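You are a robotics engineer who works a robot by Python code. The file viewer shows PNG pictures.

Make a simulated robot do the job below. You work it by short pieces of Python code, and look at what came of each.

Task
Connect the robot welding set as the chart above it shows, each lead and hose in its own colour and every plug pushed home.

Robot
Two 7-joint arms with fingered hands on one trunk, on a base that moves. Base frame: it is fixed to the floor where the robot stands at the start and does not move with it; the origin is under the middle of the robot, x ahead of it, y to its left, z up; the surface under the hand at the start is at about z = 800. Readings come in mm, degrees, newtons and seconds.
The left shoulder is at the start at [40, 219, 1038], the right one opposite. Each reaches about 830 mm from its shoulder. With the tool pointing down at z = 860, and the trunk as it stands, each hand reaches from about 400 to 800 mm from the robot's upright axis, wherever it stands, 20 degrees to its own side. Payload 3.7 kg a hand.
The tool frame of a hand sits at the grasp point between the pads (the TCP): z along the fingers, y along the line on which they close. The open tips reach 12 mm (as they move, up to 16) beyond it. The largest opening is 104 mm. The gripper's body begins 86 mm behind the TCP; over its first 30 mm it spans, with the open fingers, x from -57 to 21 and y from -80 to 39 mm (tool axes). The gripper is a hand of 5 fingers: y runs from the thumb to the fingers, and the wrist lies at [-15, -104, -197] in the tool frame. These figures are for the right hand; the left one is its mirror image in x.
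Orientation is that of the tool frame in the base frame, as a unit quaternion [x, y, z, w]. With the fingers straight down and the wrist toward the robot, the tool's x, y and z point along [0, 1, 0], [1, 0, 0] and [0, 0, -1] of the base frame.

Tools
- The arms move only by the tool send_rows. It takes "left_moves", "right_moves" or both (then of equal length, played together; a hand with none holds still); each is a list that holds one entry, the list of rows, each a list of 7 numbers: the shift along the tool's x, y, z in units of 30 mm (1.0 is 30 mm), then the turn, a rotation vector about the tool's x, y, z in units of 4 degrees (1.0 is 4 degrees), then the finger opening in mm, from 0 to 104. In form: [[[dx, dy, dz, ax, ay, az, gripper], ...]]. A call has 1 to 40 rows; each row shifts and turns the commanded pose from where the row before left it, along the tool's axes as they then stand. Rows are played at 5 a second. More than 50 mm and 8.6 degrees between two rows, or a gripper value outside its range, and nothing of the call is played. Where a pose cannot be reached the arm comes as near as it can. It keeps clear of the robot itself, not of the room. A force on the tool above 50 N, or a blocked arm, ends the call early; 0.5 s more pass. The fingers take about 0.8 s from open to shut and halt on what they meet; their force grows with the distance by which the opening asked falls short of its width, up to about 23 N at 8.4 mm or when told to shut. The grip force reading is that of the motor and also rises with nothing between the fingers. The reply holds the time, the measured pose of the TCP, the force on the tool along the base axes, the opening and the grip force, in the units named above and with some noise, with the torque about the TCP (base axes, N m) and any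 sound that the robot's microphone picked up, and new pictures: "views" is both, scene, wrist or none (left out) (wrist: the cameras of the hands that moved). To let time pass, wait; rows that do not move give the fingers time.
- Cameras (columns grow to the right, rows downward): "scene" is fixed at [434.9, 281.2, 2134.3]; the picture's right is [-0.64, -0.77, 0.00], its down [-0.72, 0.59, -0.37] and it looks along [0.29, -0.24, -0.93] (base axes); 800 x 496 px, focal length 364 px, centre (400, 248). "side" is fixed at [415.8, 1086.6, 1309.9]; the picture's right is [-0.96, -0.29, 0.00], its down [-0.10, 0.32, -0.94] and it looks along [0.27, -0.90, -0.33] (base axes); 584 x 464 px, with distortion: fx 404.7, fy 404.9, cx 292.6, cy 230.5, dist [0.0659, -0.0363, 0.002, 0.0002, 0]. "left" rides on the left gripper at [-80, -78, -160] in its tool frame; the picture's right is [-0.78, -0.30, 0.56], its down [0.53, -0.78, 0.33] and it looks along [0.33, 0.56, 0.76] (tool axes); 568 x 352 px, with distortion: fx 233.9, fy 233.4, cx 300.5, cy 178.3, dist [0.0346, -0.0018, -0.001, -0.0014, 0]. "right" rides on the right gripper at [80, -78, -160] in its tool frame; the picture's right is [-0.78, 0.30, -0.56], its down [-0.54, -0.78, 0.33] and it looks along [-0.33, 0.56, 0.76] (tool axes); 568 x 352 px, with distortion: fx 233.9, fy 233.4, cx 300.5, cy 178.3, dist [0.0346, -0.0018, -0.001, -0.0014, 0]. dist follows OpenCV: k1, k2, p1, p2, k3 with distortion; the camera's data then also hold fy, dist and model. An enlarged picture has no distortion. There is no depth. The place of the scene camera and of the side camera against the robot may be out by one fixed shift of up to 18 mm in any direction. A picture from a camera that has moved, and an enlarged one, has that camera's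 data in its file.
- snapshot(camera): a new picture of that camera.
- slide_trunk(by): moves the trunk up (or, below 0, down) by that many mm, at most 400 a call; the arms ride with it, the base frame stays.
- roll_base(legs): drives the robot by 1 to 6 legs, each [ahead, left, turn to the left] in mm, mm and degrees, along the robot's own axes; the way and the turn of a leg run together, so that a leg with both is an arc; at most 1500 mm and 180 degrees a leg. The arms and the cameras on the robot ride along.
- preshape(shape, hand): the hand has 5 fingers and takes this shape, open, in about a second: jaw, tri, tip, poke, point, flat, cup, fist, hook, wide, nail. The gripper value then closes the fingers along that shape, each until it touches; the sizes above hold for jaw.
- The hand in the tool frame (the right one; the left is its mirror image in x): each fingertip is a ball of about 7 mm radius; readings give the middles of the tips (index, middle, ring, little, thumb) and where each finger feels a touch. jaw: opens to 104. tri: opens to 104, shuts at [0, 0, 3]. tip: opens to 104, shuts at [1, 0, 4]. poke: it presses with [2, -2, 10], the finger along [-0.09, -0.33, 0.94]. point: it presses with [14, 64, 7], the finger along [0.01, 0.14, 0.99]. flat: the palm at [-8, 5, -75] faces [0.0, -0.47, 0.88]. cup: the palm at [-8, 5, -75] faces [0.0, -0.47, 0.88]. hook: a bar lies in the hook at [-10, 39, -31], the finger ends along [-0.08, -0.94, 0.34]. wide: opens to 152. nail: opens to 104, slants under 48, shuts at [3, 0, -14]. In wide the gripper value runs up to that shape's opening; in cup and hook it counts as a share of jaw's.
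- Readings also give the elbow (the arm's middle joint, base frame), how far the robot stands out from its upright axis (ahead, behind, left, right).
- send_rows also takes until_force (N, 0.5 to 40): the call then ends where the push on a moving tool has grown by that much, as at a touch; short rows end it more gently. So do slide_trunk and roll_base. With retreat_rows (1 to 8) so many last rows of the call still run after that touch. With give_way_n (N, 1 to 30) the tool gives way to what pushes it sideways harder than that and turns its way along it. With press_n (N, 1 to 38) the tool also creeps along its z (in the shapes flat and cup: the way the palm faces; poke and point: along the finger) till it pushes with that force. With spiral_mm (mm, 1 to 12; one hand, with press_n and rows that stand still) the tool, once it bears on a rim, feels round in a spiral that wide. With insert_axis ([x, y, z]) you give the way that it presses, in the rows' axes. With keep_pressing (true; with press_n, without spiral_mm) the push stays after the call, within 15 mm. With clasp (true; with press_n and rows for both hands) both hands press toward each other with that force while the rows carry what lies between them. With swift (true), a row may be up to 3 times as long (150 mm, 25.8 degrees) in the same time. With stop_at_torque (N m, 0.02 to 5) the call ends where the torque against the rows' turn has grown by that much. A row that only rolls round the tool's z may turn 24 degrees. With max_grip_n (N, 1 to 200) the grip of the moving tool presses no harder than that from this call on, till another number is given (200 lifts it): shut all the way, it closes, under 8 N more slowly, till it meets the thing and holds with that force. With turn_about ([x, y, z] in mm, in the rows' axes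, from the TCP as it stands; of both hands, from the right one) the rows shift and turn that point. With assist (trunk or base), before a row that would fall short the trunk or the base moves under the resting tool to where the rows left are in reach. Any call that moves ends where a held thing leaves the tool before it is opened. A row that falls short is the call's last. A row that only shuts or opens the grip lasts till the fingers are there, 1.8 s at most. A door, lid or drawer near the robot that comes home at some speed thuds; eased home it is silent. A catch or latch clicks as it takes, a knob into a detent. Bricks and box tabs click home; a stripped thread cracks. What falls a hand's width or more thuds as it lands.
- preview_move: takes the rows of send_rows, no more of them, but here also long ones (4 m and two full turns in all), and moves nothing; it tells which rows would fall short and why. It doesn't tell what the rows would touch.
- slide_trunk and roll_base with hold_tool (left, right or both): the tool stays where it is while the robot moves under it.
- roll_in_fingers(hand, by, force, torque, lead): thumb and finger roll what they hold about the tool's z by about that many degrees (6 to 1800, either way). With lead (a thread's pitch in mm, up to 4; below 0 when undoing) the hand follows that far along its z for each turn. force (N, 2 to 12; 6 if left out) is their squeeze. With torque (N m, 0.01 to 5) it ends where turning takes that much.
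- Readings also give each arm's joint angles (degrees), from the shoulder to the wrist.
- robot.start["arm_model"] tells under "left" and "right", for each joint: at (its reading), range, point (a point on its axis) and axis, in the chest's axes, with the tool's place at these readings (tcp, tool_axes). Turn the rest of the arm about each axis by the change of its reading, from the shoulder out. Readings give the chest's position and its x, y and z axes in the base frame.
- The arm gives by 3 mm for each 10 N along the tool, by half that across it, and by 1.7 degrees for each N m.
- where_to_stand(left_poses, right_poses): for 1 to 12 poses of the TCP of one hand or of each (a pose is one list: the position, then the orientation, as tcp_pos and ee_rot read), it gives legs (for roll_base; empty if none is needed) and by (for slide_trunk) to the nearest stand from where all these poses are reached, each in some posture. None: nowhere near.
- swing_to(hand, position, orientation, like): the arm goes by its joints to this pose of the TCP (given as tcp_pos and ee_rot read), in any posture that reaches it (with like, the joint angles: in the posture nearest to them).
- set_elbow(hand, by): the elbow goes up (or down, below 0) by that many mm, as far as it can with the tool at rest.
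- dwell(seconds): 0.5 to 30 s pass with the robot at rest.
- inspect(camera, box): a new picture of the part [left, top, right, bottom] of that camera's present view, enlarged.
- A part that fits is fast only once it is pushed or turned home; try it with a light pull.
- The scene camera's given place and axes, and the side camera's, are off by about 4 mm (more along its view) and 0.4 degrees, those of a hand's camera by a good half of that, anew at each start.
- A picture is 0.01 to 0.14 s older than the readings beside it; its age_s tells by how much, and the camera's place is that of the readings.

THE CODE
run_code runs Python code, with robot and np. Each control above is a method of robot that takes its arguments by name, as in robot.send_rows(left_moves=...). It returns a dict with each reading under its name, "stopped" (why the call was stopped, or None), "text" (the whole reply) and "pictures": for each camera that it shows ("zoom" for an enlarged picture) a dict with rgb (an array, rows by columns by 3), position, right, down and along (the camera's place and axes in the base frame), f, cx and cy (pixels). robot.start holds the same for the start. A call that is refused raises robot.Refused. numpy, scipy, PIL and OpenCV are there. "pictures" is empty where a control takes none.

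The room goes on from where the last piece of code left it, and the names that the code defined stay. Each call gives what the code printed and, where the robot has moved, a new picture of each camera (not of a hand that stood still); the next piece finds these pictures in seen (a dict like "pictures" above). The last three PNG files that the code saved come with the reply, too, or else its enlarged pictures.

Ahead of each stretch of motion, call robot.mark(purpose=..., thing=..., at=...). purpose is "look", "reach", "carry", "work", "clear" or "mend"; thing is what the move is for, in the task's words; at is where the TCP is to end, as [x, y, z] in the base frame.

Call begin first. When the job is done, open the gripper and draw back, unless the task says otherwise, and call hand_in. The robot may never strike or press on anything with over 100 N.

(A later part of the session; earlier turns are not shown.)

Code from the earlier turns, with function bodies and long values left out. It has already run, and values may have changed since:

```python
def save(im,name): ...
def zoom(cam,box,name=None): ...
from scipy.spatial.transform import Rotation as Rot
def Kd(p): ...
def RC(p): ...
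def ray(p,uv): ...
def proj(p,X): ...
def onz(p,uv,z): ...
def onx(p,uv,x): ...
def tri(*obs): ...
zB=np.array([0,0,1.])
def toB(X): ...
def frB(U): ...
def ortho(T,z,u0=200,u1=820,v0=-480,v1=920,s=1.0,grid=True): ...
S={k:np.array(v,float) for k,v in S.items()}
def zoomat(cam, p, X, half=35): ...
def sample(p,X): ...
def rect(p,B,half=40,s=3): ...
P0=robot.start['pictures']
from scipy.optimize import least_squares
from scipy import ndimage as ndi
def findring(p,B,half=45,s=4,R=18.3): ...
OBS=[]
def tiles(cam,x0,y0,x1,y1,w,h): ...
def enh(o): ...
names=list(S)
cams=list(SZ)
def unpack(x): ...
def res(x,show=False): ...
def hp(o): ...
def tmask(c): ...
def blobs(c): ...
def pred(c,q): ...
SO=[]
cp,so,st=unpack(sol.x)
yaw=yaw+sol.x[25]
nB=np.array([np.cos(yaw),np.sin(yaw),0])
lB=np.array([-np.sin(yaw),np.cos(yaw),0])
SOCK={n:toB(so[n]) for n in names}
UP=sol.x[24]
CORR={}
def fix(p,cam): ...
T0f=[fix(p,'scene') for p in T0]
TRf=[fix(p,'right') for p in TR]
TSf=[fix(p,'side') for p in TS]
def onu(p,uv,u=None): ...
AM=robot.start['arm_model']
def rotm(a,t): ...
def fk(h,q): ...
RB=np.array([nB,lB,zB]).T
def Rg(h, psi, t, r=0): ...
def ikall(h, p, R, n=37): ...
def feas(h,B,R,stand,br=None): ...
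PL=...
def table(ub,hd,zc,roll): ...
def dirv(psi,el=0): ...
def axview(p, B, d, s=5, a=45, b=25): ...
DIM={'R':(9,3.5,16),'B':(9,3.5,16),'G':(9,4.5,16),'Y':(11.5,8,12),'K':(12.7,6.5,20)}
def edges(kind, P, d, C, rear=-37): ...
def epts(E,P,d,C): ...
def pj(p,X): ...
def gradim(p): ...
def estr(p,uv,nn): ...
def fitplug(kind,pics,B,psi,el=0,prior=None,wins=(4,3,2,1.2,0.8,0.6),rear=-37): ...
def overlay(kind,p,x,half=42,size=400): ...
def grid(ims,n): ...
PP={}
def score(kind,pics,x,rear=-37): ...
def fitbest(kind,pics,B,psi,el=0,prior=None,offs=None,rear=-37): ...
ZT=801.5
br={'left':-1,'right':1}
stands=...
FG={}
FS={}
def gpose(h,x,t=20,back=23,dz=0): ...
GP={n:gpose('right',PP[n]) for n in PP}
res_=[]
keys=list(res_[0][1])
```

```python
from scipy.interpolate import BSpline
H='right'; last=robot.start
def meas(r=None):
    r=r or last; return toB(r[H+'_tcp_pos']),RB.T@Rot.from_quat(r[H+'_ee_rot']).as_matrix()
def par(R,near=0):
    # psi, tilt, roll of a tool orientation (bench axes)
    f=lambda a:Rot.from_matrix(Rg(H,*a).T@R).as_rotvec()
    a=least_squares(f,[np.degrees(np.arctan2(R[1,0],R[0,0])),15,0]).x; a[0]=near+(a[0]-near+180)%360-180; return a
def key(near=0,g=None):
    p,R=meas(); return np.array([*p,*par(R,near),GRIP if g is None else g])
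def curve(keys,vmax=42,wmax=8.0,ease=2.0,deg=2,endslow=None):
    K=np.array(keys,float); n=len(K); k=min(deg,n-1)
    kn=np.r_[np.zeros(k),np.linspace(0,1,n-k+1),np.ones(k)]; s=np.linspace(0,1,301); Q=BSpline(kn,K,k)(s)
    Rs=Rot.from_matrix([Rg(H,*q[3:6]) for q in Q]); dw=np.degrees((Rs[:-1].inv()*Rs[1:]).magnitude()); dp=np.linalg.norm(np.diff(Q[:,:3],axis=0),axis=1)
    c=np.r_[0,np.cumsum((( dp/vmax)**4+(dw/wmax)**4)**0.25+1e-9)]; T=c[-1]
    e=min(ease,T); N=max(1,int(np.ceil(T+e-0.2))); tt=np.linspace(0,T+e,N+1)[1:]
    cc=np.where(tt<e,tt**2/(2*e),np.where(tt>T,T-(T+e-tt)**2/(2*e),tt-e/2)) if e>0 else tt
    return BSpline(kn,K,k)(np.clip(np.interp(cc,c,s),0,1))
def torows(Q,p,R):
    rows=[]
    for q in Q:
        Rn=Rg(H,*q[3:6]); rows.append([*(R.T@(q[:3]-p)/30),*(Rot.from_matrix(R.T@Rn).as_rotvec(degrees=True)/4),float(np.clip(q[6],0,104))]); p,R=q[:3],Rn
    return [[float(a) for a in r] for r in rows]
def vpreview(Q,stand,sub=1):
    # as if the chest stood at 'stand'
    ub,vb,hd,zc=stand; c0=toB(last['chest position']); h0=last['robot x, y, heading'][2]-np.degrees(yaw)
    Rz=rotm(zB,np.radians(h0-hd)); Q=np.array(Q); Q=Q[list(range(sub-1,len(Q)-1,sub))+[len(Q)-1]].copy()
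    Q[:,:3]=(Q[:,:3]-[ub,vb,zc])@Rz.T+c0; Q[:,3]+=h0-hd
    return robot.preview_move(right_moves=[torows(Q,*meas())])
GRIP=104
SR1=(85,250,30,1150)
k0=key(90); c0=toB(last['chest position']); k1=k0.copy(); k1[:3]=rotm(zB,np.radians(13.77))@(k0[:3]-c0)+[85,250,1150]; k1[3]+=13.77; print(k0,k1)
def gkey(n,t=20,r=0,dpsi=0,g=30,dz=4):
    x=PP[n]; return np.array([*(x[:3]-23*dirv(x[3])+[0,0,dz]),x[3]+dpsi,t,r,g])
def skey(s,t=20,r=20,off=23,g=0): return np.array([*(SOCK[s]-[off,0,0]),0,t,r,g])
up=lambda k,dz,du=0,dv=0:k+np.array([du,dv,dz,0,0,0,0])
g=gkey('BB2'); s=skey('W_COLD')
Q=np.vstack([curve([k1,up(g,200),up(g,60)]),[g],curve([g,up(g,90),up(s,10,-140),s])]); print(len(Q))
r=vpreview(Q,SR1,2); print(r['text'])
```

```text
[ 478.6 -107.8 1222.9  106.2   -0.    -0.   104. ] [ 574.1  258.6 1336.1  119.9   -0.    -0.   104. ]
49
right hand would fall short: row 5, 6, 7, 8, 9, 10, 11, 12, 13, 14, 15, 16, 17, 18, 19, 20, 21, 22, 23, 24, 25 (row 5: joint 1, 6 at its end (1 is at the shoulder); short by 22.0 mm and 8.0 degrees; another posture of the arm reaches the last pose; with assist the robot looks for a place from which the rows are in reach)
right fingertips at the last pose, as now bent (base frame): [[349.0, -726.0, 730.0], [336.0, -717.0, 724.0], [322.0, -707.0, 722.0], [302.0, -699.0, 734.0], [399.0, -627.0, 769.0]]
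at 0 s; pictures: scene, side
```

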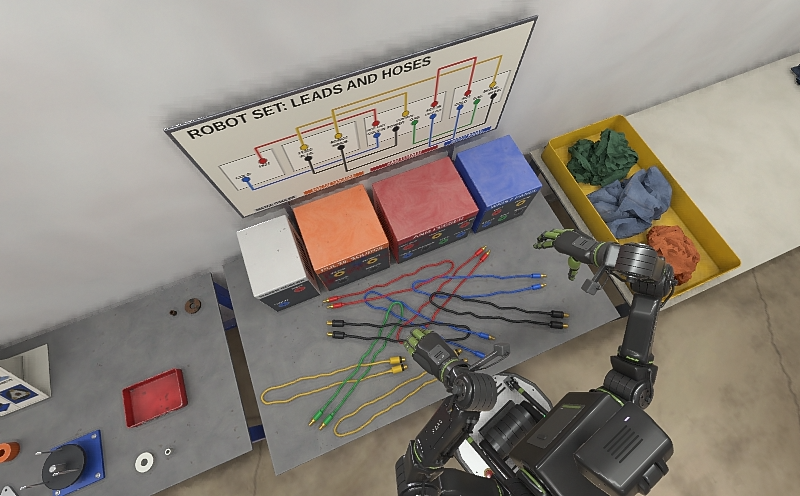

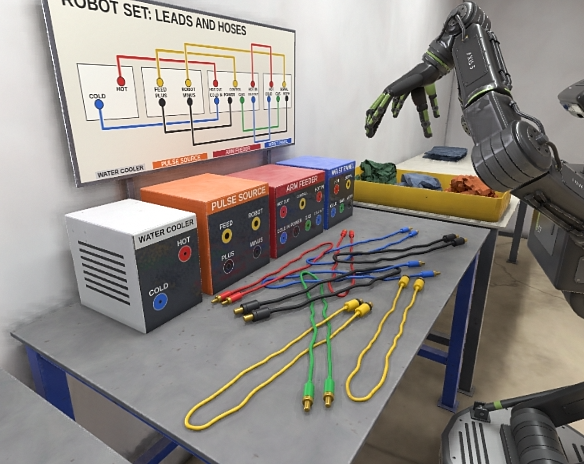

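```python
def margins(Q,stand):
    out=[]
    for q in Q:
        r=feas(H,q[:3],Rg(H,*q[3:6]),stand,1); out.append(int(r[2]) if r else -1)
    return out
print(margins(Q,SR1))
mid=np.array([540,130,1000,90,5,0,80.]); mid2=up(g,130); mid2[3]=-60
for keys in ([k1,mid,mid2,up(g,60)],):
    Q=np.vstack([curve(keys),[g],curve([g,up(g,90),up(s,10,-140),s])]); print(len(Q),margins(Q,SR1))
    r=vpreview(Q,SR1,2); print(r['text'])
print(r.keys())
```

```text
[15, 13, 14, 15, 14, 15, 13, 11, 12, 13, 11, 9, 7, 7, 7, 7, 7, 9, 12, 16, 15, 17, 20, 23, 27, 30, 33, 36, 40, 38, 38, 38, 38, 40, 36, 36, 33, 32, 30, 28, 26, 25, 26, 28, 32, 39, 47, 50, 51]
51 [16, 17, 19, 24, 23, 16, 10, 5, 1, -1, -1, -1, -1, -1, -1, -1, -1, -1, -1, 0, 3, 6, 9, 13, 17, 21, 26, 30, 34, 37, 38, 40, 38, 38, 38, 40, 36, 36, 33, 32, 30, 28, 26, 25, 26, 28, 32, 39, 47, 50, 51]
right hand would fall short: row 5, 6, 7, 8, 9, 10, 11, 12, 13, 14 (row 5: joint 4 at its end (1 is at the shoulder); short by 11.0 mm and 2.0 degrees; another posture of the arm reaches the last pose; with assist the robot looks for a place from which the rows are in reach)
right fingertips at the last pose, as now bent (base frame): [[349.0, -725.0, 730.0], [336.0, -716.0, 723.0], [322.0, -707.0, 722.0], [302.0, -699.0, 734.0], [399.0, -627.0, 769.0]]
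dict_keys(['stopped', 'text', 'right hand would fall short', 'right fingertips at the last pose, as now bent (base frame)', 'pictures'])
at 0 s; pictures: scene, side
```

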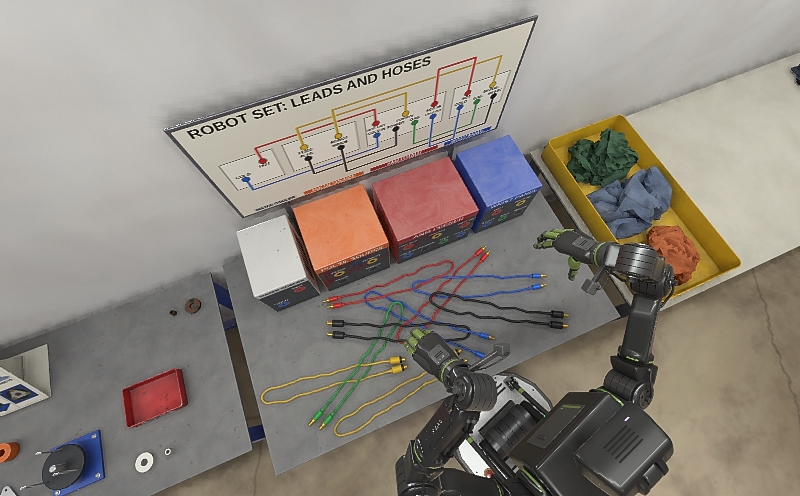

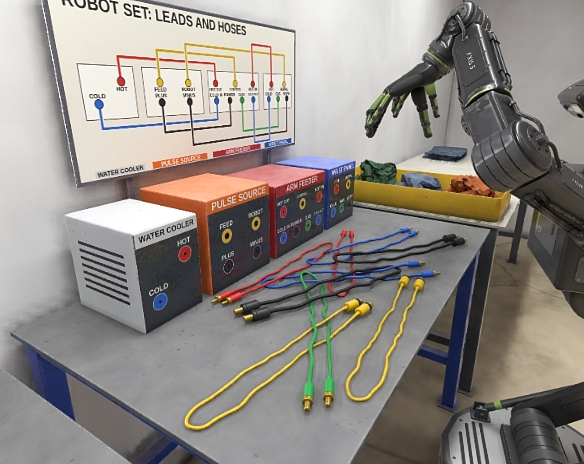

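```python
for mid,mid2 in [([620,100,1090,90,0,0,80.],[560,-220,980,0,10,0,40]),([640,100,1100,80,10,0,80.],[560,-220,940,-30,15,0,40]),([600,0,1100,70,0,-10,80.],[520,-220,960,-40,15,0,40])]:
    Q=np.vstack([curve([k1,mid,mid2,up(g,60)]),[g],curve([g,up(g,90),up(s,10,-140),s])]); print(len(Q),margins(Q,SR1))
    r=vpreview(Q,SR1,2); print(r['text'][:200])
for k in (g,s):
    print(feas(H,k[:3],Rg(H,*k[3:6]),SR1,1))
```

```text
51 [16, 17, 19, 23, 26, 26, 22, 19, 16, 14, 13, 13, 13, 13, 14, 14, 15, 16, 17, 19, 21, 23, 25, 27, 30, 32, 33, 35, 37, 37, 39, 40, 38, 38, 38, 40, 36, 36, 33, 32, 30, 28, 26, 25, 26, 28, 32, 39, 47, 50, 51]
every row is in reach
right fingertips at the last pose, as now bent (base frame): [[349.0, -726.0, 730.0], [336.0, -717.0, 724.0], [322.0, -707.0, 722.0], [303.0, -699.0, 734.0], [399.0, -627.0, 769.
50 [16, 18, 19, 22, 26, 28, 25, 21, 18, 16, 14, 13, 12, 12, 13, 13, 14, 16, 18, 20, 22, 25, 27, 30, 31, 32, 34, 36, 37, 39, 40, 38, 38, 38, 40, 36, 36, 33, 32, 30, 28, 26, 25, 26, 28, 32, 39, 47, 50, 51]
every row is in reach
right fingertips at the last pose, as now bent (base frame): [[349.0, -725.0, 730.0], [336.0, -716.0, 723.0], [321.0, -707.0, 721.0], [302.0, -699.0, 734.0], [399.0, -627.0, 769.
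50 [16, 17, 19, 23, 26, 24, 20, 16, 13, 11, 9, 8, 8, 8, 9, 10, 12, 13, 15, 17, 19, 22, 24, 27, 30, 33, 34, 36, 38, 39, 40, 38, 38, 38, 40, 36, 36, 33, 32, 30, 28, 26, 25, 26, 28, 32, 39, 47, 50, 51]
right hand would fall short: row 5, 6, 7, 8, 9, 10, 11, 12, 13, 14, 15, 16, 17, 18, 19, 20, 21, 22, 23, 24 (row 5: joint 1, 6 at its end (1 is at the shoulder); short by 33.0 mm and 7.0 degrees; anoth
(array([-18.6, 107.8, -39.8,  87.8, -62.1,  76.9,  26.6]), array([ 417. , -164.3, 1225.7]), np.float64(38.094248145315944))
(array([  14.9,   95.1,  -36.9,   84.1, -108.1,   62. ,  -49.1]), array([ 396.4, -188.9, 1170.5]), np.float64(51.87214459596731))
at 0 s; pictures: scene, side
```

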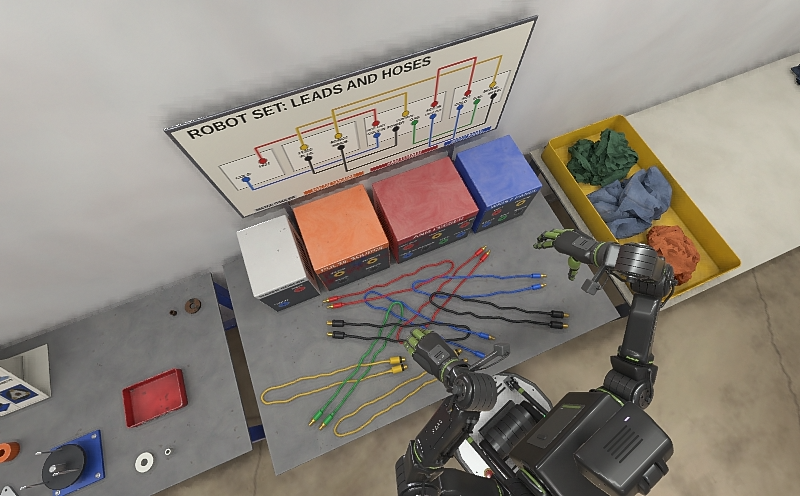

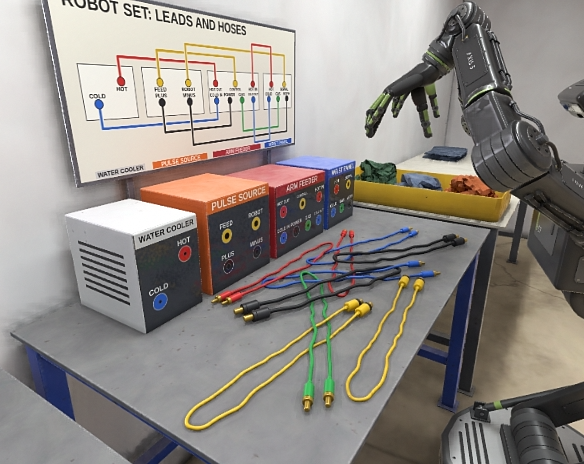

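```python
BOX=[(537,701,1031),(258,498,1052),(-74,222,1032),(-323,-108,1032)]
HS=[((85,-86,-171),25),((40,-80,-165),10),((-15,-104,-197),65),((-15,-70,-153),40),((-15,-35,-105),38),((10,25,-70),14),((-45,25,-70),14),((12,36,-40),10),((0,-40,-45),13),((0,-45,-85),22)]
def clear(Q):
    m=(1e9,None,None)
    for i,q in enumerate(Q):
        R=Rg(H,*q[3:6])
        for j,(c,r) in enumerate(HS):
            X=q[:3]+R@c
            for v0,v1,zt in BOX:
                d=np.linalg.norm(np.maximum([UP-X[0],max(v0-X[1],X[1]-v1),X[2]-zt],0))-r
                if d<m[0]: m=(round(float(d),1),i,j)
    return m
def show(r):
    global last; last=r
    p,R=meas(r); print('t',r['time'],'stopped:',r['stopped'],'| tcp',p,par(R),'| F',RB.T@np.array(r[H+'_contact_force']),'| w',r[H+'_gripper_width'],'g',r[H+'_grasp_force'],'| q',np.array(r[H+'_joint angles']).round())
    known=('time','left_','right_tcp','right_ee','right_contact_force','right_ft','right_gripper_w','right_grasp_f','right_shape','right_joint','right_elbow','trunk','robot x','stands','chest','right_fingertips')
    for l in r['text'].split('\n'):
        if not l.startswith(known): print('   >',l)
    return r
robot.mark(purpose='reach',thing='blue hose plug',at=frB(gkey('BB2')[:3]).tolist())
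r=show(robot.slide_trunk(by=113))
x,y,hd=r['robot x, y, heading']; tgt=frB([82,250,0]); th=np.radians(30+np.degrees(yaw)-hd)
d=rotm(zB,-np.radians(hd))@(tgt-[x,y,0]); V=np.array([[np.sin(th),-(1-np.cos(th))],[1-np.cos(th),np.sin(th)]])/th; leg=np.linalg.solve(V,d[:2]); print(leg)
r=show(robot.roll_base(legs=[[float(leg[0]),float(leg[1]),float(np.degrees(th))]]))
r=show(robot.preshape(shape='tri',hand='right')); print(r['text']); print(toB(r['chest position']))
```

```text
t 1.9 stopped: None | tcp [ 479.3 -107.7 1336.4] [106.2  -0.    0.2] | F [-0.1  0.1  0.3] | w 103.7 g 0.0 | q [ 128.   42.  -65.   85.  -92.  115. -138.]
[175.4 203.3]
t 4.5 stopped: None | tcp [ 573.7  263.6 1335.6] [119.7  -0.1   0.1] | F [-0.3  0.9  0.3] | w 103.7 g 0.0 | q [ 128.   42.  -65.   84.  -92.  115. -138.]
t 5.3 stopped: None | tcp [ 573.   263.8 1336.9] [119.7  -0.1   0.1] | F [-0.4 -0.   0.3] | w 102.1 g 0.0 | q [ 128.   42.  -65.   84.  -92.  115. -138.]
time: 5.3
left_tcp_pos: [557.8, 483.8, 1321.4]
left_ee_rot: [0.619, 0.785, -0.001, -0.001]
left_contact_force: [0.1, -0.3, -0.3]
left_ft_torque: [0.0, 0.02, 0.0]
left_gripper_width: 103.8
left_grasp_force: 0.1
left_shape: jaw
left_fingertips: [[-6.0, 58.3, 3.6], [10.6, 58.9, 4.4], [28.1, 59.7, -0.4], [43.4, 57.1, -19.1], [0.4, -59.1, 2.0]]
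left_joint angles: [122.3, 30.4, -61.5, 82.9, 82.2, -115.3, 49.8]
left_elbow: [332.7, 638.4, 1310.3]
right_tcp_pos: [624.1, 92.1, 1336.9]
right_ee_rot: [0.62, 0.784, -0.001, 0.0]
right_contact_force: [-0.4, 0.1, 0.3]
right_ft_torque: [0.0, -0.04, -0.01]
right_gripper_width: 102.1
right_grasp_force: 0.0
right_shape: tri
right_fingertips: [[8.8, 58.1, 3.1], [-7.9, 59.5, 3.9], [-25.1, -6.8, -52.9], [-37.1, -9.5, -55.6], [0.2, -59.0, 1.0]]
right_joint angles: [127.9, 41.9, -65.3, 84.5, -91.9, 115.3, -137.6]
right_elbow: [470.5, -128.7, 1310.7]
trunk travel left (down, up): [-388.0, 83.0]
robot x, y, heading: [156.4, 221.3, 13.4]
stands out: [532.0, 351.0, 442.0, 495.0]
chest position: [153.1, 223.4, 1150.6]
chest axes: [[0.9728, 0.2314, -0.0018], [-0.2314, 0.9728, 0.0004], [0.0018, 0.0, 1.0]]
[  84.1  257.4 1150.6]
at 5 s; pictures: scene, right, left, side
```

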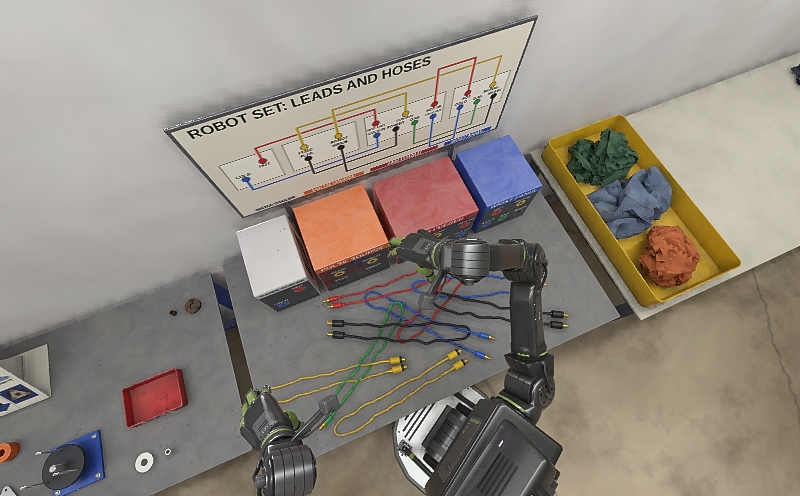

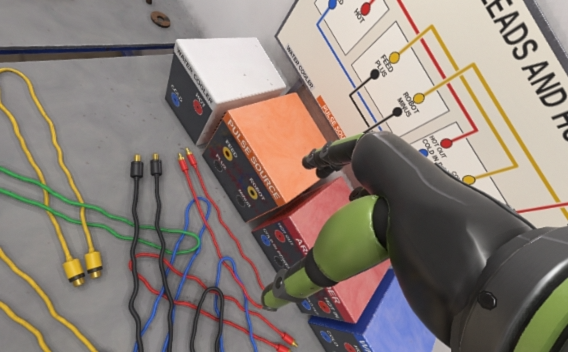

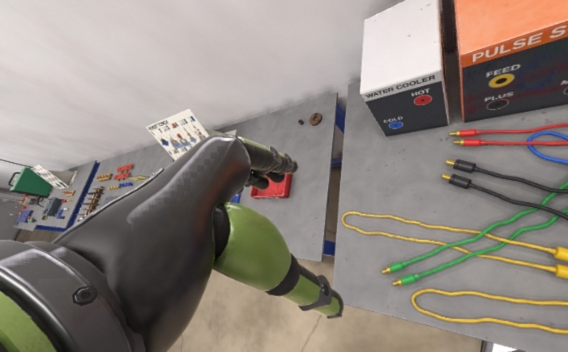

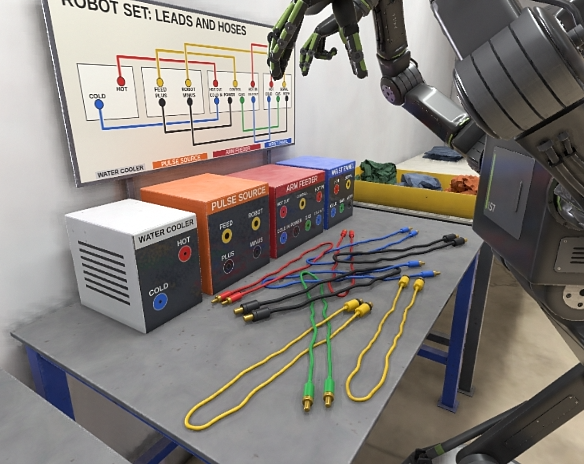

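```python
HOBS=[]
def sockobs(ns=None,log=True):
    p=robot.snapshot(camera='right')['pictures']['right']; pf=fix(p,'right'); out={}
    for n in ns or SOCK:
        X=frB(SOCK[n]); w=p['position']-X
        if -(w@nB)/np.linalg.norm(w)<0.12 or (-w)@p['along']<0.45*np.linalg.norm(w): continue
        c=proj(pf,X)[0]
        if not(15<c[0]<553 and 15<c[1]<337): continue
        z=zoomat('right',pf,X,30); zf=fix(z,'right'); Bn,sc_=findring(zf,SOCK[n],half=32)
        if sc_>14:
            uv=proj(zf,frB(Bn))[0]; out[n]=(Bn-SOCK[n])[1:]
            if log: HOBS.append((n,{k:v for k,v in z.items() if k!='rgb'},uv,last['time']))
    print('socket offsets (v,z):',out); return out
sockobs()
SR1=(84,257,29.7,1150)
g=gkey('BB2',g=28); k0=key(120)
Q=curve([k0,[640,100,1100,80,10,0,80.],[560,-220,940,-30,15,0,40],up(g,45)]); print(len(Q),clear(Q),margins(Q,SR1))
rows=torows(Q,*meas()); print(robot.preview_move(right_moves=[rows])['text'])
```

```text
socket offsets (v,z): {'C_COLD': array([-2.7, -1.4]), 'C_HOT': array([-2.4, -1. ]), 'FEED': array([-2.2, -0.5]), 'ROBOT': array([-2.1, -0.3]), 'PLUS': array([-2.4, -0.7]), 'MINUS': array([-2.3, -0.4]), 'HOTOUT': array([-1.8,  0.2]), 'HOTIN': array([-1.6,  0.9]), 'COLDIN': array([-2.1,  0.1]), 'POWER': array([-2. ,  0.4]), 'COLDOUT': array([-2.1,  0.5]), 'W_COLD': array([-2. ,  0.8])}
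32 (102.5, 31, 2) [16, 17, 19, 22, 26, 28, 25, 22, 19, 16, 15, 14, 13, 13, 13, 14, 15, 17, 19, 21, 23, 26, 28, 31, 31, 33, 35, 36, 37, 40, 39, 38]
every row is in reach
right fingertips at the last pose, as now bent (base frame): [[343.0, -331.0, 860.0], [349.0, -316.0, 853.0], [424.0, -314.0, 901.0], [431.0, -304.0, 900.0], [451.0, -375.0, 858.0]]
at 5 s; pictures: scene, side, 225_zoom.png, 226_zoom.png, 227_zoom.png
```

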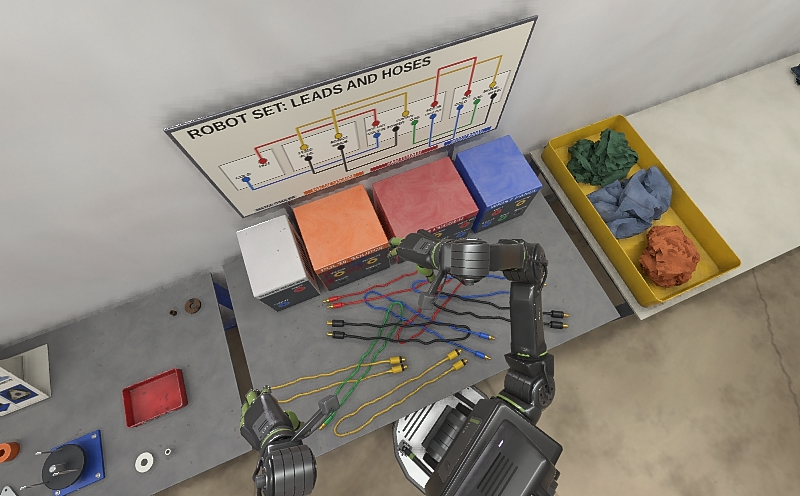

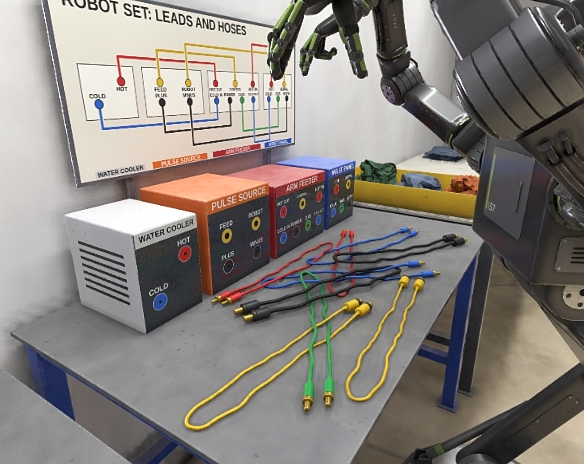

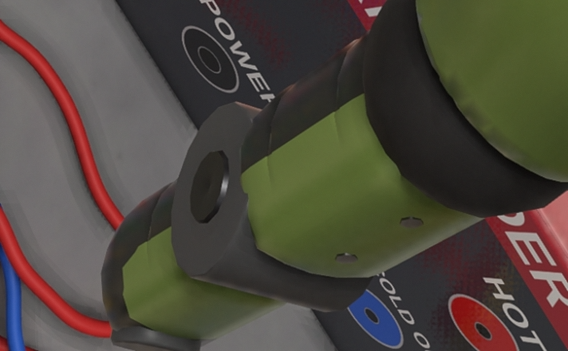

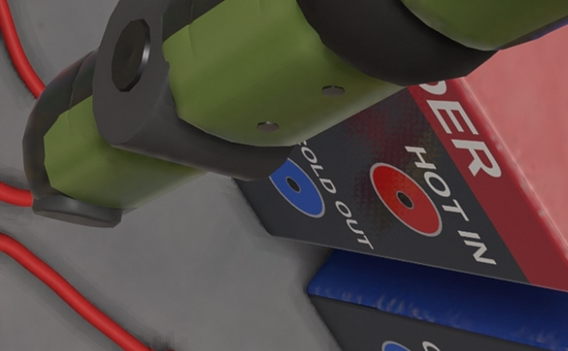

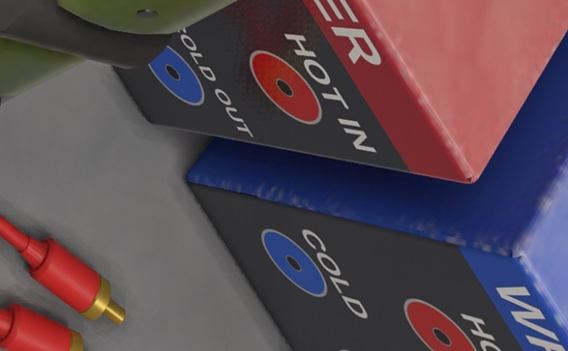

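```python
def go(Q,**kw):
    global GRIP
    Q=np.array(Q); rows=torows(Q,*meas()); r=None
    for i in range(0,len(rows),40):
        r=robot.send_rows(right_moves=[rows[i:i+40]],**kw)
        if r['stopped']: break
    GRIP=float(Q[-1][6]); return show(r)
robot.mark(purpose='reach',thing='blue hose plug',at=frB(g[:3]).tolist())
r=go(Q); print(up(g,45)); print(r['right_fingertips'])
def views(B,cs=('right','side','scene'),half=35):
    out={}
    for c in cs:
        p=fix(robot.snapshot(camera=c)['pictures'][c],c) if c in('right','left') else fix(P0[c],c)
        z=zoomat(c,p,frB(B),half)
        if z is not None: out[c]=fix(z,c)
    return out
V=views(PP['BB2'][:3]-10*dirv(PP['BB2'][3]),half=40)
for c in V:
    x,q,s_=fitbest('B',[V[c]],PP['BB2'][:3],PP['BB2'][3],prior=lambda x:[(x[2]-ZT-9)/0.3,x[4]/2]); print(c,x,q,s_)
print(PP['BB2'])
save(grid([overlay('B',V[c],PP['BB2'],half=60) for c in V],3),'ov.png')
```

```text
t 13.0 stopped: None | tcp [ 480.1 -222.8  859.7] [-99.8  20.1   0.2] | F [ 0.1 -0.1  0.5] | w 28.1 g 0.1 | q [ 61. 103. -90.  90. -83. 103.  32.]
   > right joints allow a turn about the tool's z of: [140.0, -150.0]
[ 480.6 -221.7  859.3 -100.    20.     0.    28. ]
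[[8.1, 20.6, 3.0], [-8.5, 20.9, 4.5], [-24.7, -7.4, -55.1], [-35.6, -8.1, -62.2], [0.0, -21.3, 2.6]]
right [ 477.3 -242.   810.4 -100.9   -1.3] (83, 83) 2.7
side [ 476.7 -245.2  810.5 -101.1    0.4] (64, 66) 2.83
scene [ 467.5 -243.   810.5 -113.    -1.8] (31, 40) 1.3
[ 476.6 -244.3  810.3 -100.    -1. ]
at 13 s; pictures: scene, right, side, ov.png
```

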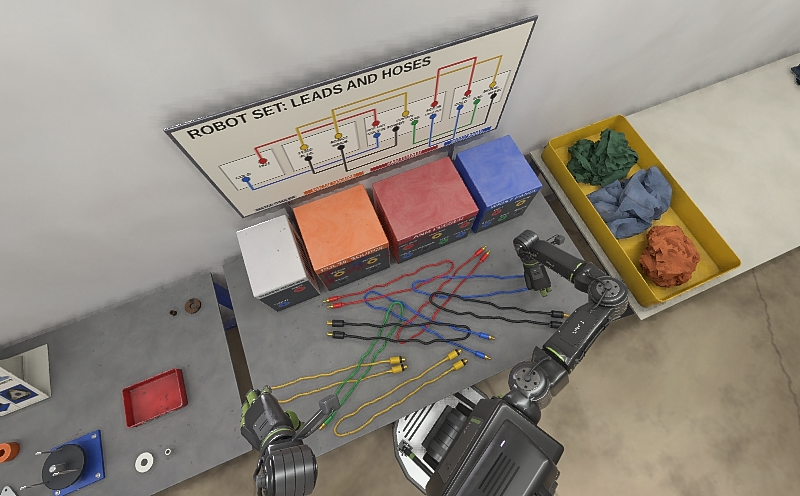

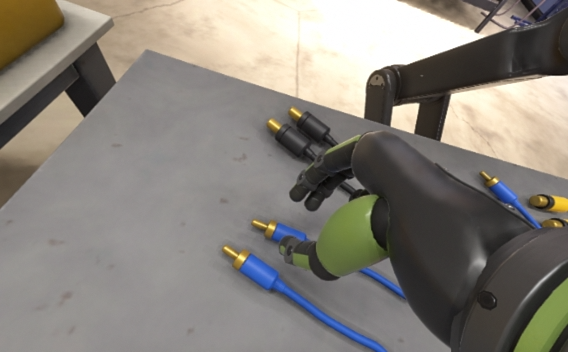

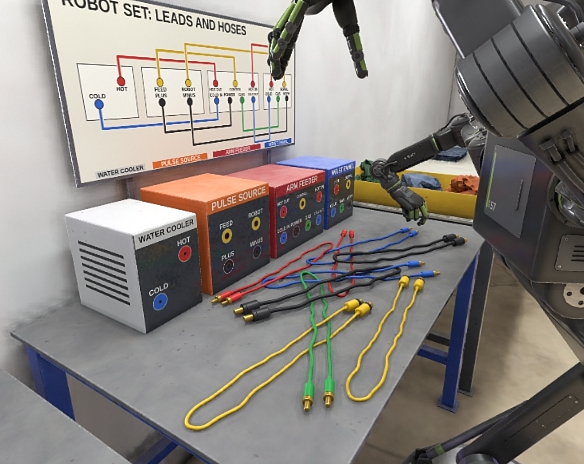

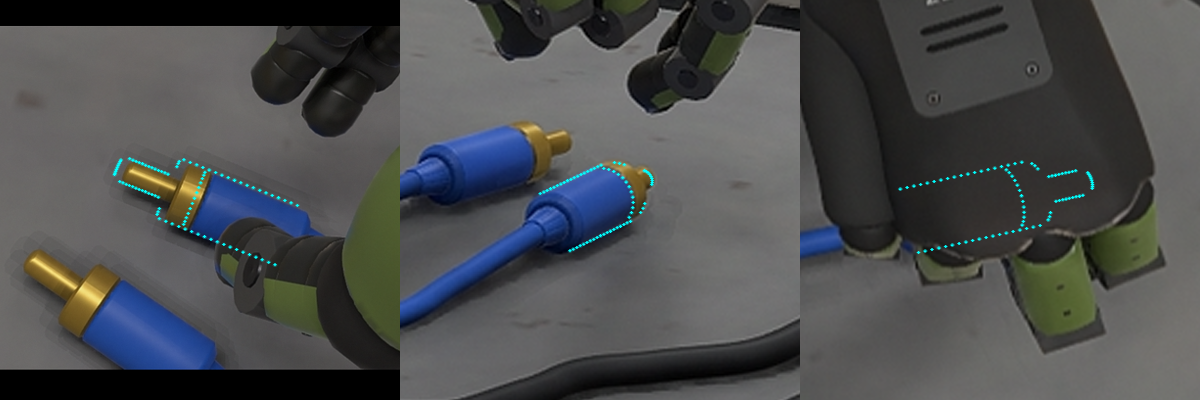

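```python
x=PP['BB2'].copy(); x[:2]=[477.0,-243.0]; x[3]=-100.5; PP['BB2']=x
g=gkey('BB2',t=17,r=-4,g=27); g[2]=815.0
robot.mark(purpose='reach',thing='blue hose plug',at=frB(g[:3]).tolist())
r=go(curve([key(-100),g],vmax=20,ease=1.5)); print(g, r['right_fingertips'])
F=RB.T@np.array(r['right_contact_force'])
if F[2]<4:
    r=show(robot.send_rows(right_moves=[[[0,0,0,0,0,0,0]]])); GRIP=0; print(r['right_fingertips'])
p,R=meas(); print('tips',np.array(r['right_fingertips'])@R.T+p)
V=views(g[:3]+10*dirv(g[3]),cs=('right','side'),half=40)
save(grid([overlay('B',V[c],PP['BB2'],half=50,size=500) for c in V],2),'ov.png')
```

```text
t 14.2 stopped: None | tcp [ 480.9 -219.2  814.7] [-100.7   16.7   -4.3] | F [0.2 0.1 0.9] | w 27.1 g 0.1 | q [ 57.  97. -94.  81. -78.  98.  26.]
   > right joints allow a turn about the tool's z of: [290.0, -310.0]
[ 481.2 -220.4  815.  -100.5   17.    -4.    27. ] [[8.1, 20.6, 3.0], [-8.5, 20.9, 4.5], [-24.7, -7.4, -55.1], [-35.6, -8.1, -62.2], [0.0, -21.3, 2.6]]
t 15.3 stopped: None | tcp [ 481.8 -218.3  815.8] [-100.7   16.7   -4.2] | F [ 0.2 -0.8  1.2] | w 12.3 g 22.9 | q [ 58.  97. -94.  82. -78.  98.  26.]
   > right_mean force: [-0.05, -0.11, 0.64]
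   > right_touch: [[8.2, 6.6, 5.2], [-8.9, 7.9, 5.0], -, -, [0.2, -9.7, 4.1]]
   > right joints allow a turn about the tool's z of: [290.0, -310.0]
[[9.4, 10.7, 4.3], [-9.4, 12.7, 2.9], [-24.4, -7.4, -56.9], [-36.1, -8.1, -63.9], [-0.3, -13.0, 1.5]]
tips [[ 469.3 -226.3  815.2]
 [ 470.5 -207.8  811.3]
 [ 499.9 -181.2  862.6]
 [ 503.2 -168.4  865.9]
 [ 494.4 -220.8  813.3]]
at 15 s; pictures: scene, right, side, ov.png
```

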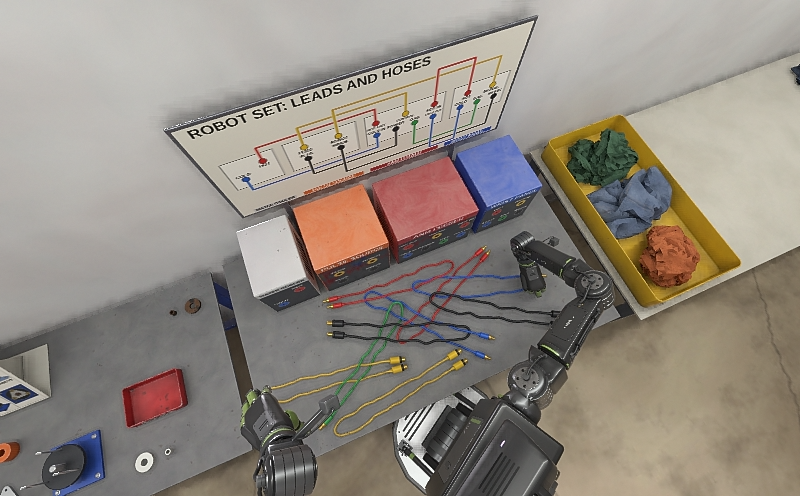

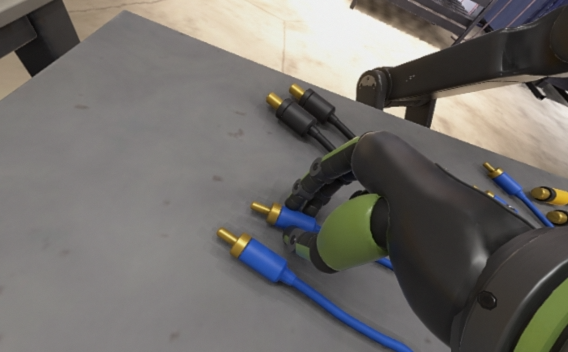

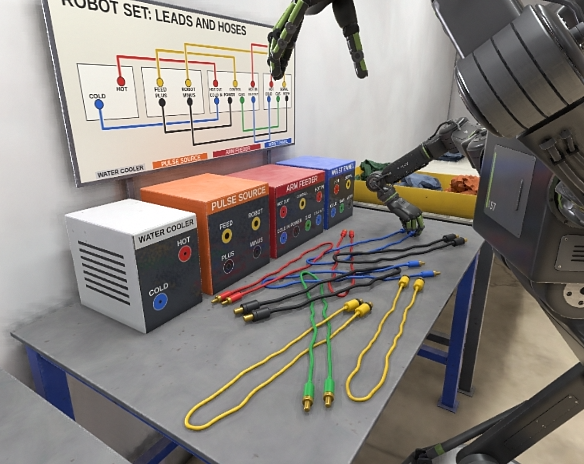

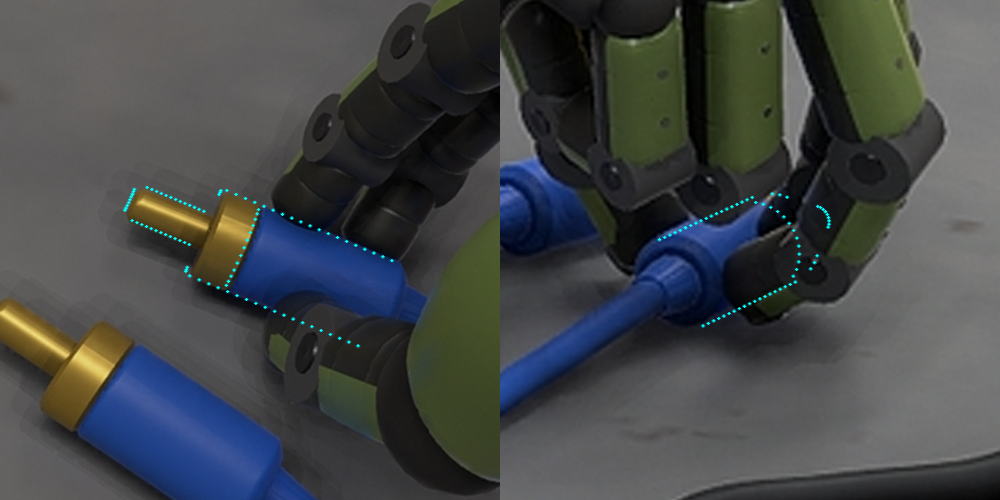

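```python
def avgpose(n=6):
    # mean of several readings that come with pictures: no motion
    ps=[robot.snapshot(camera='right') for i in range(n)]
    return ps
ps=avgpose(4); print(ps[0].keys()); print([p['pictures']['right']['position'] for p in ps])
def inhand(x,pose=None):
    p,R=pose or meas(); return R.T@(x[:3]-p),R.T@dirv(x[3],x[4])
def outhand(IH,pose=None):
    p,R=pose or meas(); d=R@IH[1]; return np.array([*(p+R@IH[0]),np.degrees(np.arctan2(d[1],d[0])),np.degrees(np.arcsin(d[2]))])
def tkey(IH,P,roll=22,psi=0,el=0,g=0):
    R0=Rg(H,psi,17,roll); a=R0@IH[1]; b=dirv(psi,el); c=np.cross(a,b)
    R=rotm(c,np.arctan2(np.linalg.norm(c),a@b))@R0 if np.linalg.norm(c)>1e-8 else R0
    return np.array([*(np.array(P)-R@IH[0]),*par(R,psi),g])
x,q,s_=fitbest('B',[V['right']],PP['BB2'][:3],PP['BB2'][3],prior=lambda x:[(x[2]-ZT-9)/0.5,x[4]/4]); IH=inhand(x); print(x,q,IH[0],np.round(IH[1],3).tolist())
k0=key(-100); ks=tkey(IH,SOCK['W_COLD']-[16+25,0,0]); print(ks)
m1=up(k0,85); m1[3]+=10; m2=up(ks,20,-110); m2[3]=-15
Q=curve([k0,m1,m2,ks],vmax=35); print(len(Q),clear(Q),clear([up(ks,0,41)]),margins(Q,SR1))
robot.mark(purpose='carry',thing='blue hose plug',at=frB(ks[:3]).tolist())
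r=go(Q); print(r['right_fingertips'])
xp=outhand(IH); V=views(xp[:3]+10*dirv(0),half=45)
save(grid([overlay('B',V[c],xp,half=60) for c in V],3),'ov.png')
```

```text
dict_keys(['stopped', 'text', 'taken', 'pictures'])
[array([ 466.2, -415.2,  984.8]), array([ 466.2, -415.2,  984.8]), array([ 466.2, -415.2,  984.8]), array([ 466.2, -415.2,  984.8])]
[ 477.4 -242.3  810.4  -99.5   -0.9] (80, 85) [21.9 -0.6 12.2] [0.953, -0.023, 0.301]
[ 699.  -150.3  866.8   -1.4   17.    22.     0. ]
16 (28.8, 15, 0) (16.0, 0, 7) [34, 37, 39, 36, 35, 33, 31, 30, 28, 28, 30, 33, 38, 42, 46, 47]
t 16.4 stopped: stopped in row 4 (right hand): the held thing left the tool; the commanded pose is now the measured one | tcp [ 484.2 -218.5  841.3] [-95.8  16.9  -3.8] | F [ 0.9 -0.6  0.4] | w 0.0 g 14.2 | q [ 58. 100. -90.  87. -81. 102.  26.]
   > right joints allow a turn about the tool's z of: [290.0, -300.0]
   > stopped in row 4 (right hand): the held thing left the tool; the commanded pose is now the measured one
[[9.2, 4.5, 4.1], [-9.2, 4.1, 3.5], [-24.5, -6.6, -54.8], [-35.3, -8.5, -62.3], [-0.5, -6.1, 3.0]]
at 16 s; pictures: scene, right, side, ov.png
```

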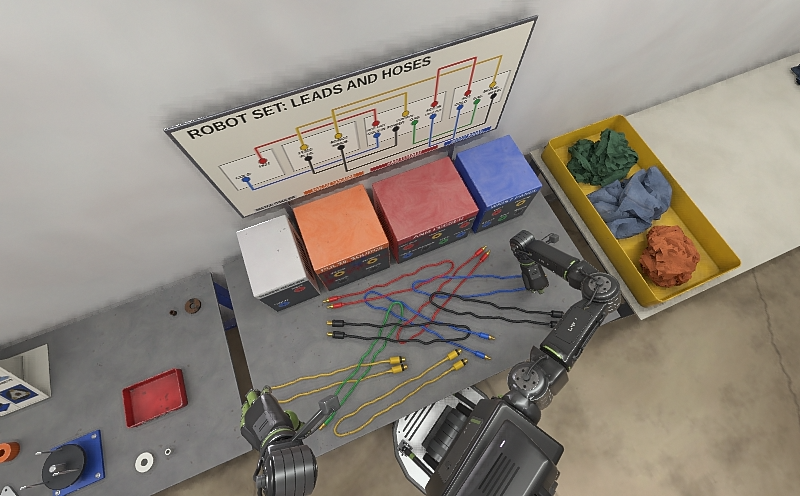

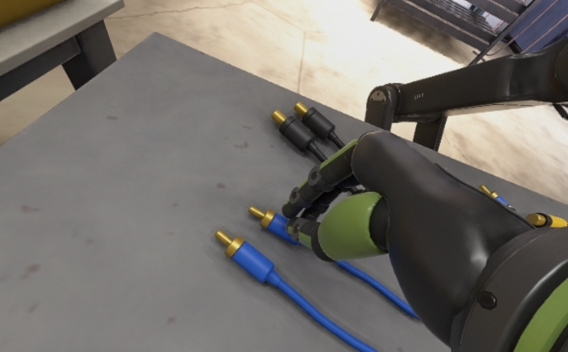

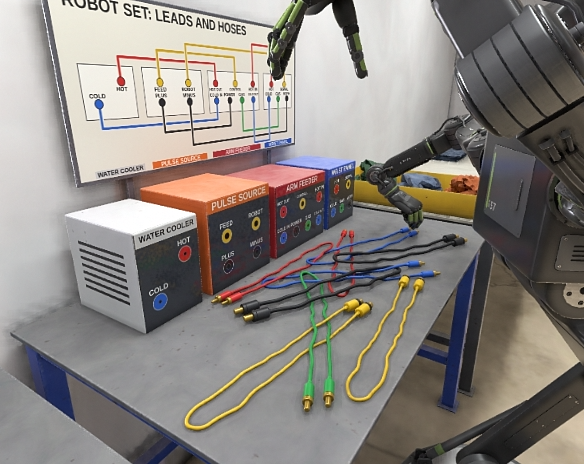

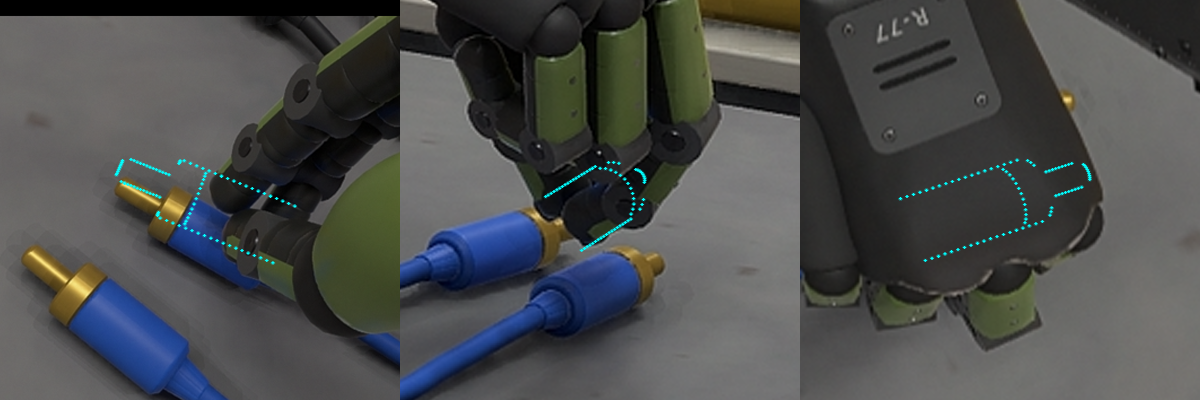

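```python
TR2=tiles('right',0,30,290,345,114,70)
kw2=dict(u0=255,u1=790,v0=-450,v1=-100,s=1.0,grid=False)
def blobs2(o):
    h0=hp(o); f=o.astype(np.float32); sat=(f.max(2)-f.min(2))/(f.max(2)+1)
    m0=~ndi.binary_dilation((sat>0.33)|(f.mean(2)<50)|(np.abs(h0)>0.28),iterations=10)
    h=ndi.gaussian_filter(h0,0.8); m=(h==ndi.minimum_filter(h,9))&(h<-0.035)&m0; out=[]
    for r,cc in zip(*np.nonzero(m)):
        if r<8 or r>o.shape[0]-8 or cc<8 or cc>o.shape[1]-8: continue
        w=np.clip(-h[r-4:r+5,cc-4:cc+5]+0.4*h[r,cc],0,None); i,j=ndi.center_of_mass(w); out.append((cc-4+j,r-4+i))
    return np.array(out)
Os=[ortho(T,802.1,**kw2) for T in (T0f,TSf,TRf,[fix(p,'right') for p in TR2])]
Bs=[blobs2(o) for o in Os]; ST2=[]
for q in Bs[3]:
    d={3:q}
    for k in range(3):
        e=np.linalg.norm(Bs[k]-q,axis=1)
        if e.min()<5: d[k]=Bs[k][e.argmin()]
    if len(d)>1: ST2.append(d); print(q,{k:d[k]-q for k in d if k!=3})
save(np.hstack([enh(o) for o in Os]),'o.png')
```

```text
[257.  214.9] {0: array([3.8, 0.5]), 1: array([4. , 0.6])}
[180.7 222.1] {0: array([3.5, 0.6]), 1: array([3.5, 0.5]), 2: array([3.3, 0.5])}
[271.8 234.1] {0: array([3.7, 1. ]), 1: array([4.1, 0.5])}
[255.3 257.1] {0: array([3.7, 1.1]), 1: array([3.7, 1. ])}
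[209.5 277.7] {0: array([3.8, 1. ])}
[218.  302.2] {0: array([3.7, 1. ]), 1: array([3.7, 1.1]), 2: array([3.9, 1. ])}
[189.8 333.8] {0: array([3.8, 1.3]), 1: array([4.1, 1.5]), 2: array([4., 1.])}
[307.1 367.4] {1: array([4.5, 1.2])}
[191.8 388.1] {0: array([3.8, 1.4]), 1: array([4.2, 0.9])}
[207.6 392.8] {0: array([2.3, 2. ])}
[184.8 393.7] {0: array([3.6, 1.4])}
[156.7 405.9] {0: array([3.3, 1.6])}
[193.  420.2] {0: array([3.8, 1.5])}
at 16 s; pictures: o.png
```

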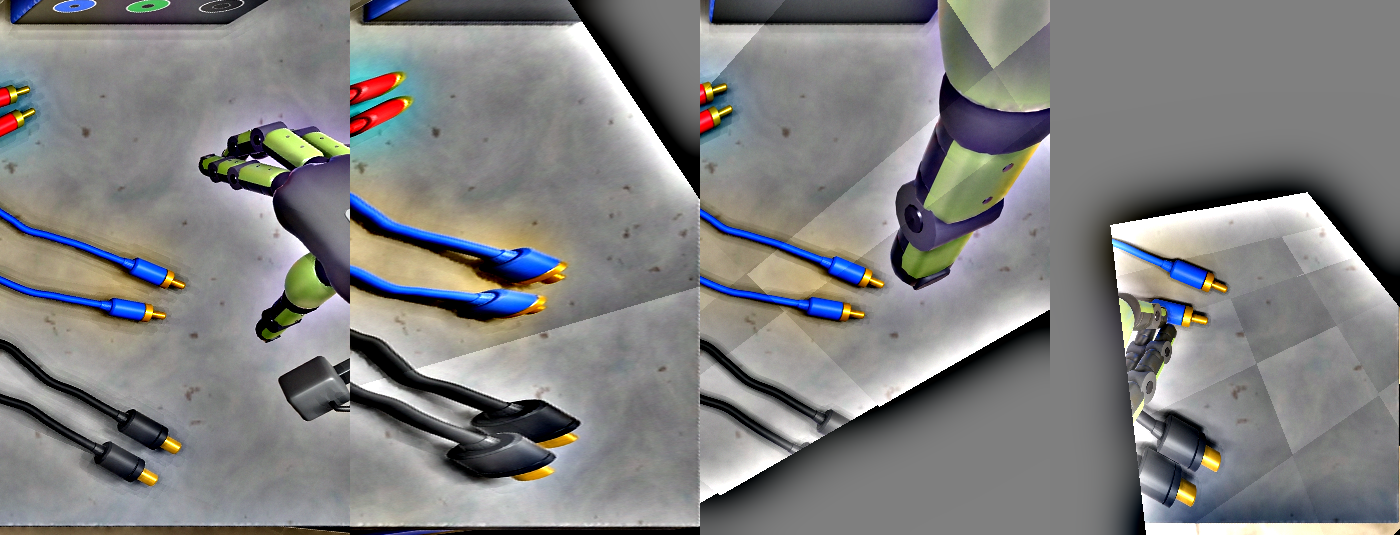

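```python
VIEW={c+'0':(c,{k:v for k,v in P0[c].items() if k!='rgb'}) for c in cams}
BO=[]  # (view, landmark, ray in that view's raw base axes, sigma)
for o in OBS: BO.append((o[0]+'0',o[2],o[3],0.25))
for o in SO: BO.append((o[0]+'0','s%d'%o[1],o[2],0.4))
LM={'s%d'%k:st[k][:2].copy() for k in st}
def rawray(raw,cam,X):
    pf=fix(raw,cam); dc=RC(pf)@(X-pf['position']); dc/=np.linalg.norm(dc); return RC(raw).T@dc
VIEW['right2']=('right',{k:v for k,v in TR2[0].items() if k!='rgb'})
for i,d in enumerate(ST2):
    if i==9: continue
    for k,q in d.items():
        X=frB([790-q[1],-100-q[0],802.1]); vn=['scene0','side0','right0','right2'][k]; BO.append((vn,'t%d'%i,rawray(VIEW[vn][1],VIEW[vn][0],X),0.3)); LM['t%d'%i]=X[:2]
def addhobs():
    while HOBS:
        n,z,uv,t=HOBS.pop(); vn='right@%.1f'%t; VIEW.setdefault(vn,('right',z)); BO.append((vn,n,ray(z,uv)[1],0.2))
def bundle(verbose=True):
    global CORR,SOCK,ZTB,UP,SOCKW,PANEL
    addhobs(); vs=[v for v in VIEW if VIEW[v][0] in('left','right')]; lms=list(LM); allv=list(VIEW)
    vi=np.array([allv.index(b[0]) for b in BO]); li=np.array([(names+lms).index(b[1]) for b in BO]); D=np.array([b[2] for b in BO]); sg=np.array([b[3] for b in BO])
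    Rcs={v:RC(VIEW[v][1]) for v in VIEW}; lo=np.array([S[n][2]<900 for n in names])
    def un(x):
        c={cn:x[6*i:6*i+6] for i,cn in enumerate(cams)}; u0,dy,zl,zh,zt=x[24:29]; k=29
        n_=rotm(zB,dy)@nB; l_=rotm(zB,dy)@lB; so_=u0*n_+x[k:k+18,None]*l_+np.where(lo,zl,zh)[:,None]*zB; k+=18
        L=np.c_[x[k:k+2*len(lms)].reshape(-1,2),np.full(len(lms),zt)]; k+=2*len(lms)
        return c,np.vstack([so_,L]),x[k:].reshape(-1,6)
    def f(x):
        c,X,nz=un(x); O=[];W=[]
        for v in allv:
            cam,raw=VIEW[v]
            if v in vs:
                e=nz[vs.index(v)]; Rc=Rcs[v]; O.append(raw['position']+Rc.T@c[cam][:3]+e[:3]); W.append(Rc.T@c[cam][3:]+e[3:])
            else: O.append(raw['position']+c[cam][:3]); W.append(c[cam][3:])
        O=np.array(O); d=Rot.from_rotvec(np.array(W)[vi]).apply(D); r=[(np.cross(X[li]-O[vi],d)/sg[:,None]).ravel()]
        r[0]=np.sign(r[0])*np.sqrt(2*(np.sqrt(1+r[0]**2)-1))
        for cn in['left','right']: r+=[c[cn][:3]/2.5,c[cn][3:]/np.radians(0.25)]
        for cn in['scene','side']: r+=[c[cn][:3]/12,c[cn][3:]/np.radians(0.4)]
        r+=[(c['scene'][:3]-c['side'][:3])/6,(nz[:,:3]/0.4).ravel(),(nz[:,3:]/np.radians(0.08)).ravel()]
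        return np.concatenate(r)
    x0=np.concatenate([np.zeros(24),[UP,0,862,947,802],[SOCK[n][1] for n in names],np.concatenate([LM[l] for l in lms]),np.zeros(6*len(vs))])
    s_=least_squares(f,x0,x_scale='jac'); c,X,nz=un(s_.x)
    for cn in cams: CORR[cn]=(c[cn][:3].copy(),Rot.from_rotvec(c[cn][3:]).as_matrix())
    SOCK={n:toB(X[i]) for i,n in enumerate(names)}; ZTB=s_.x[28]; UP=s_.x[24]
    if verbose:
        for cn in cams: print(cn,c[cn][:3],np.round(np.degrees(c[cn][3:]),2).tolist())
        print('panel',s_.x[24],np.degrees(s_.x[25]),s_.x[26:29],'rms',np.sqrt(np.mean(s_.fun**2)))
        for v,e in zip(vs,nz): print('  ',v,e[:3],np.round(np.degrees(e[3:]),2).tolist())
        print(SOCK['W_COLD'],SOCK['C_COLD'])
bundle()
```

```text
scene [ 2.1  3.2 -4.4] [-0.03, 0.13, 0.4]
side [-1.1  0.8 -5.7] [0.13, 0.11, 0.05]
left [-0.6 -1.3  2.3] [-0.11, 0.1, 0.04]
right [-1.5 -0.7 -2.1] [-0.25, 0.13, 0.18]
panel 764.3750000837227 -0.039325729106431416 [862.3 947.3 802.4] rms 0.21025289754775228
   left0 [ 0.1  0.  -0. ] [-0.0, 0.02, -0.0]
   right0 [ 0.  -0.  -0.2] [-0.07, 0.06, -0.03]
   right2 [-0.  -0.   0.1] [-0.0, 0.01, 0.01]
   right@5.3 [-0.1  0.   0.2] [0.06, -0.04, -0.02]
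[ 764.3 -146.9  862.3] [764.8 658.3 862.3]
at 16 s; pictures: none, as the robot has not moved
```

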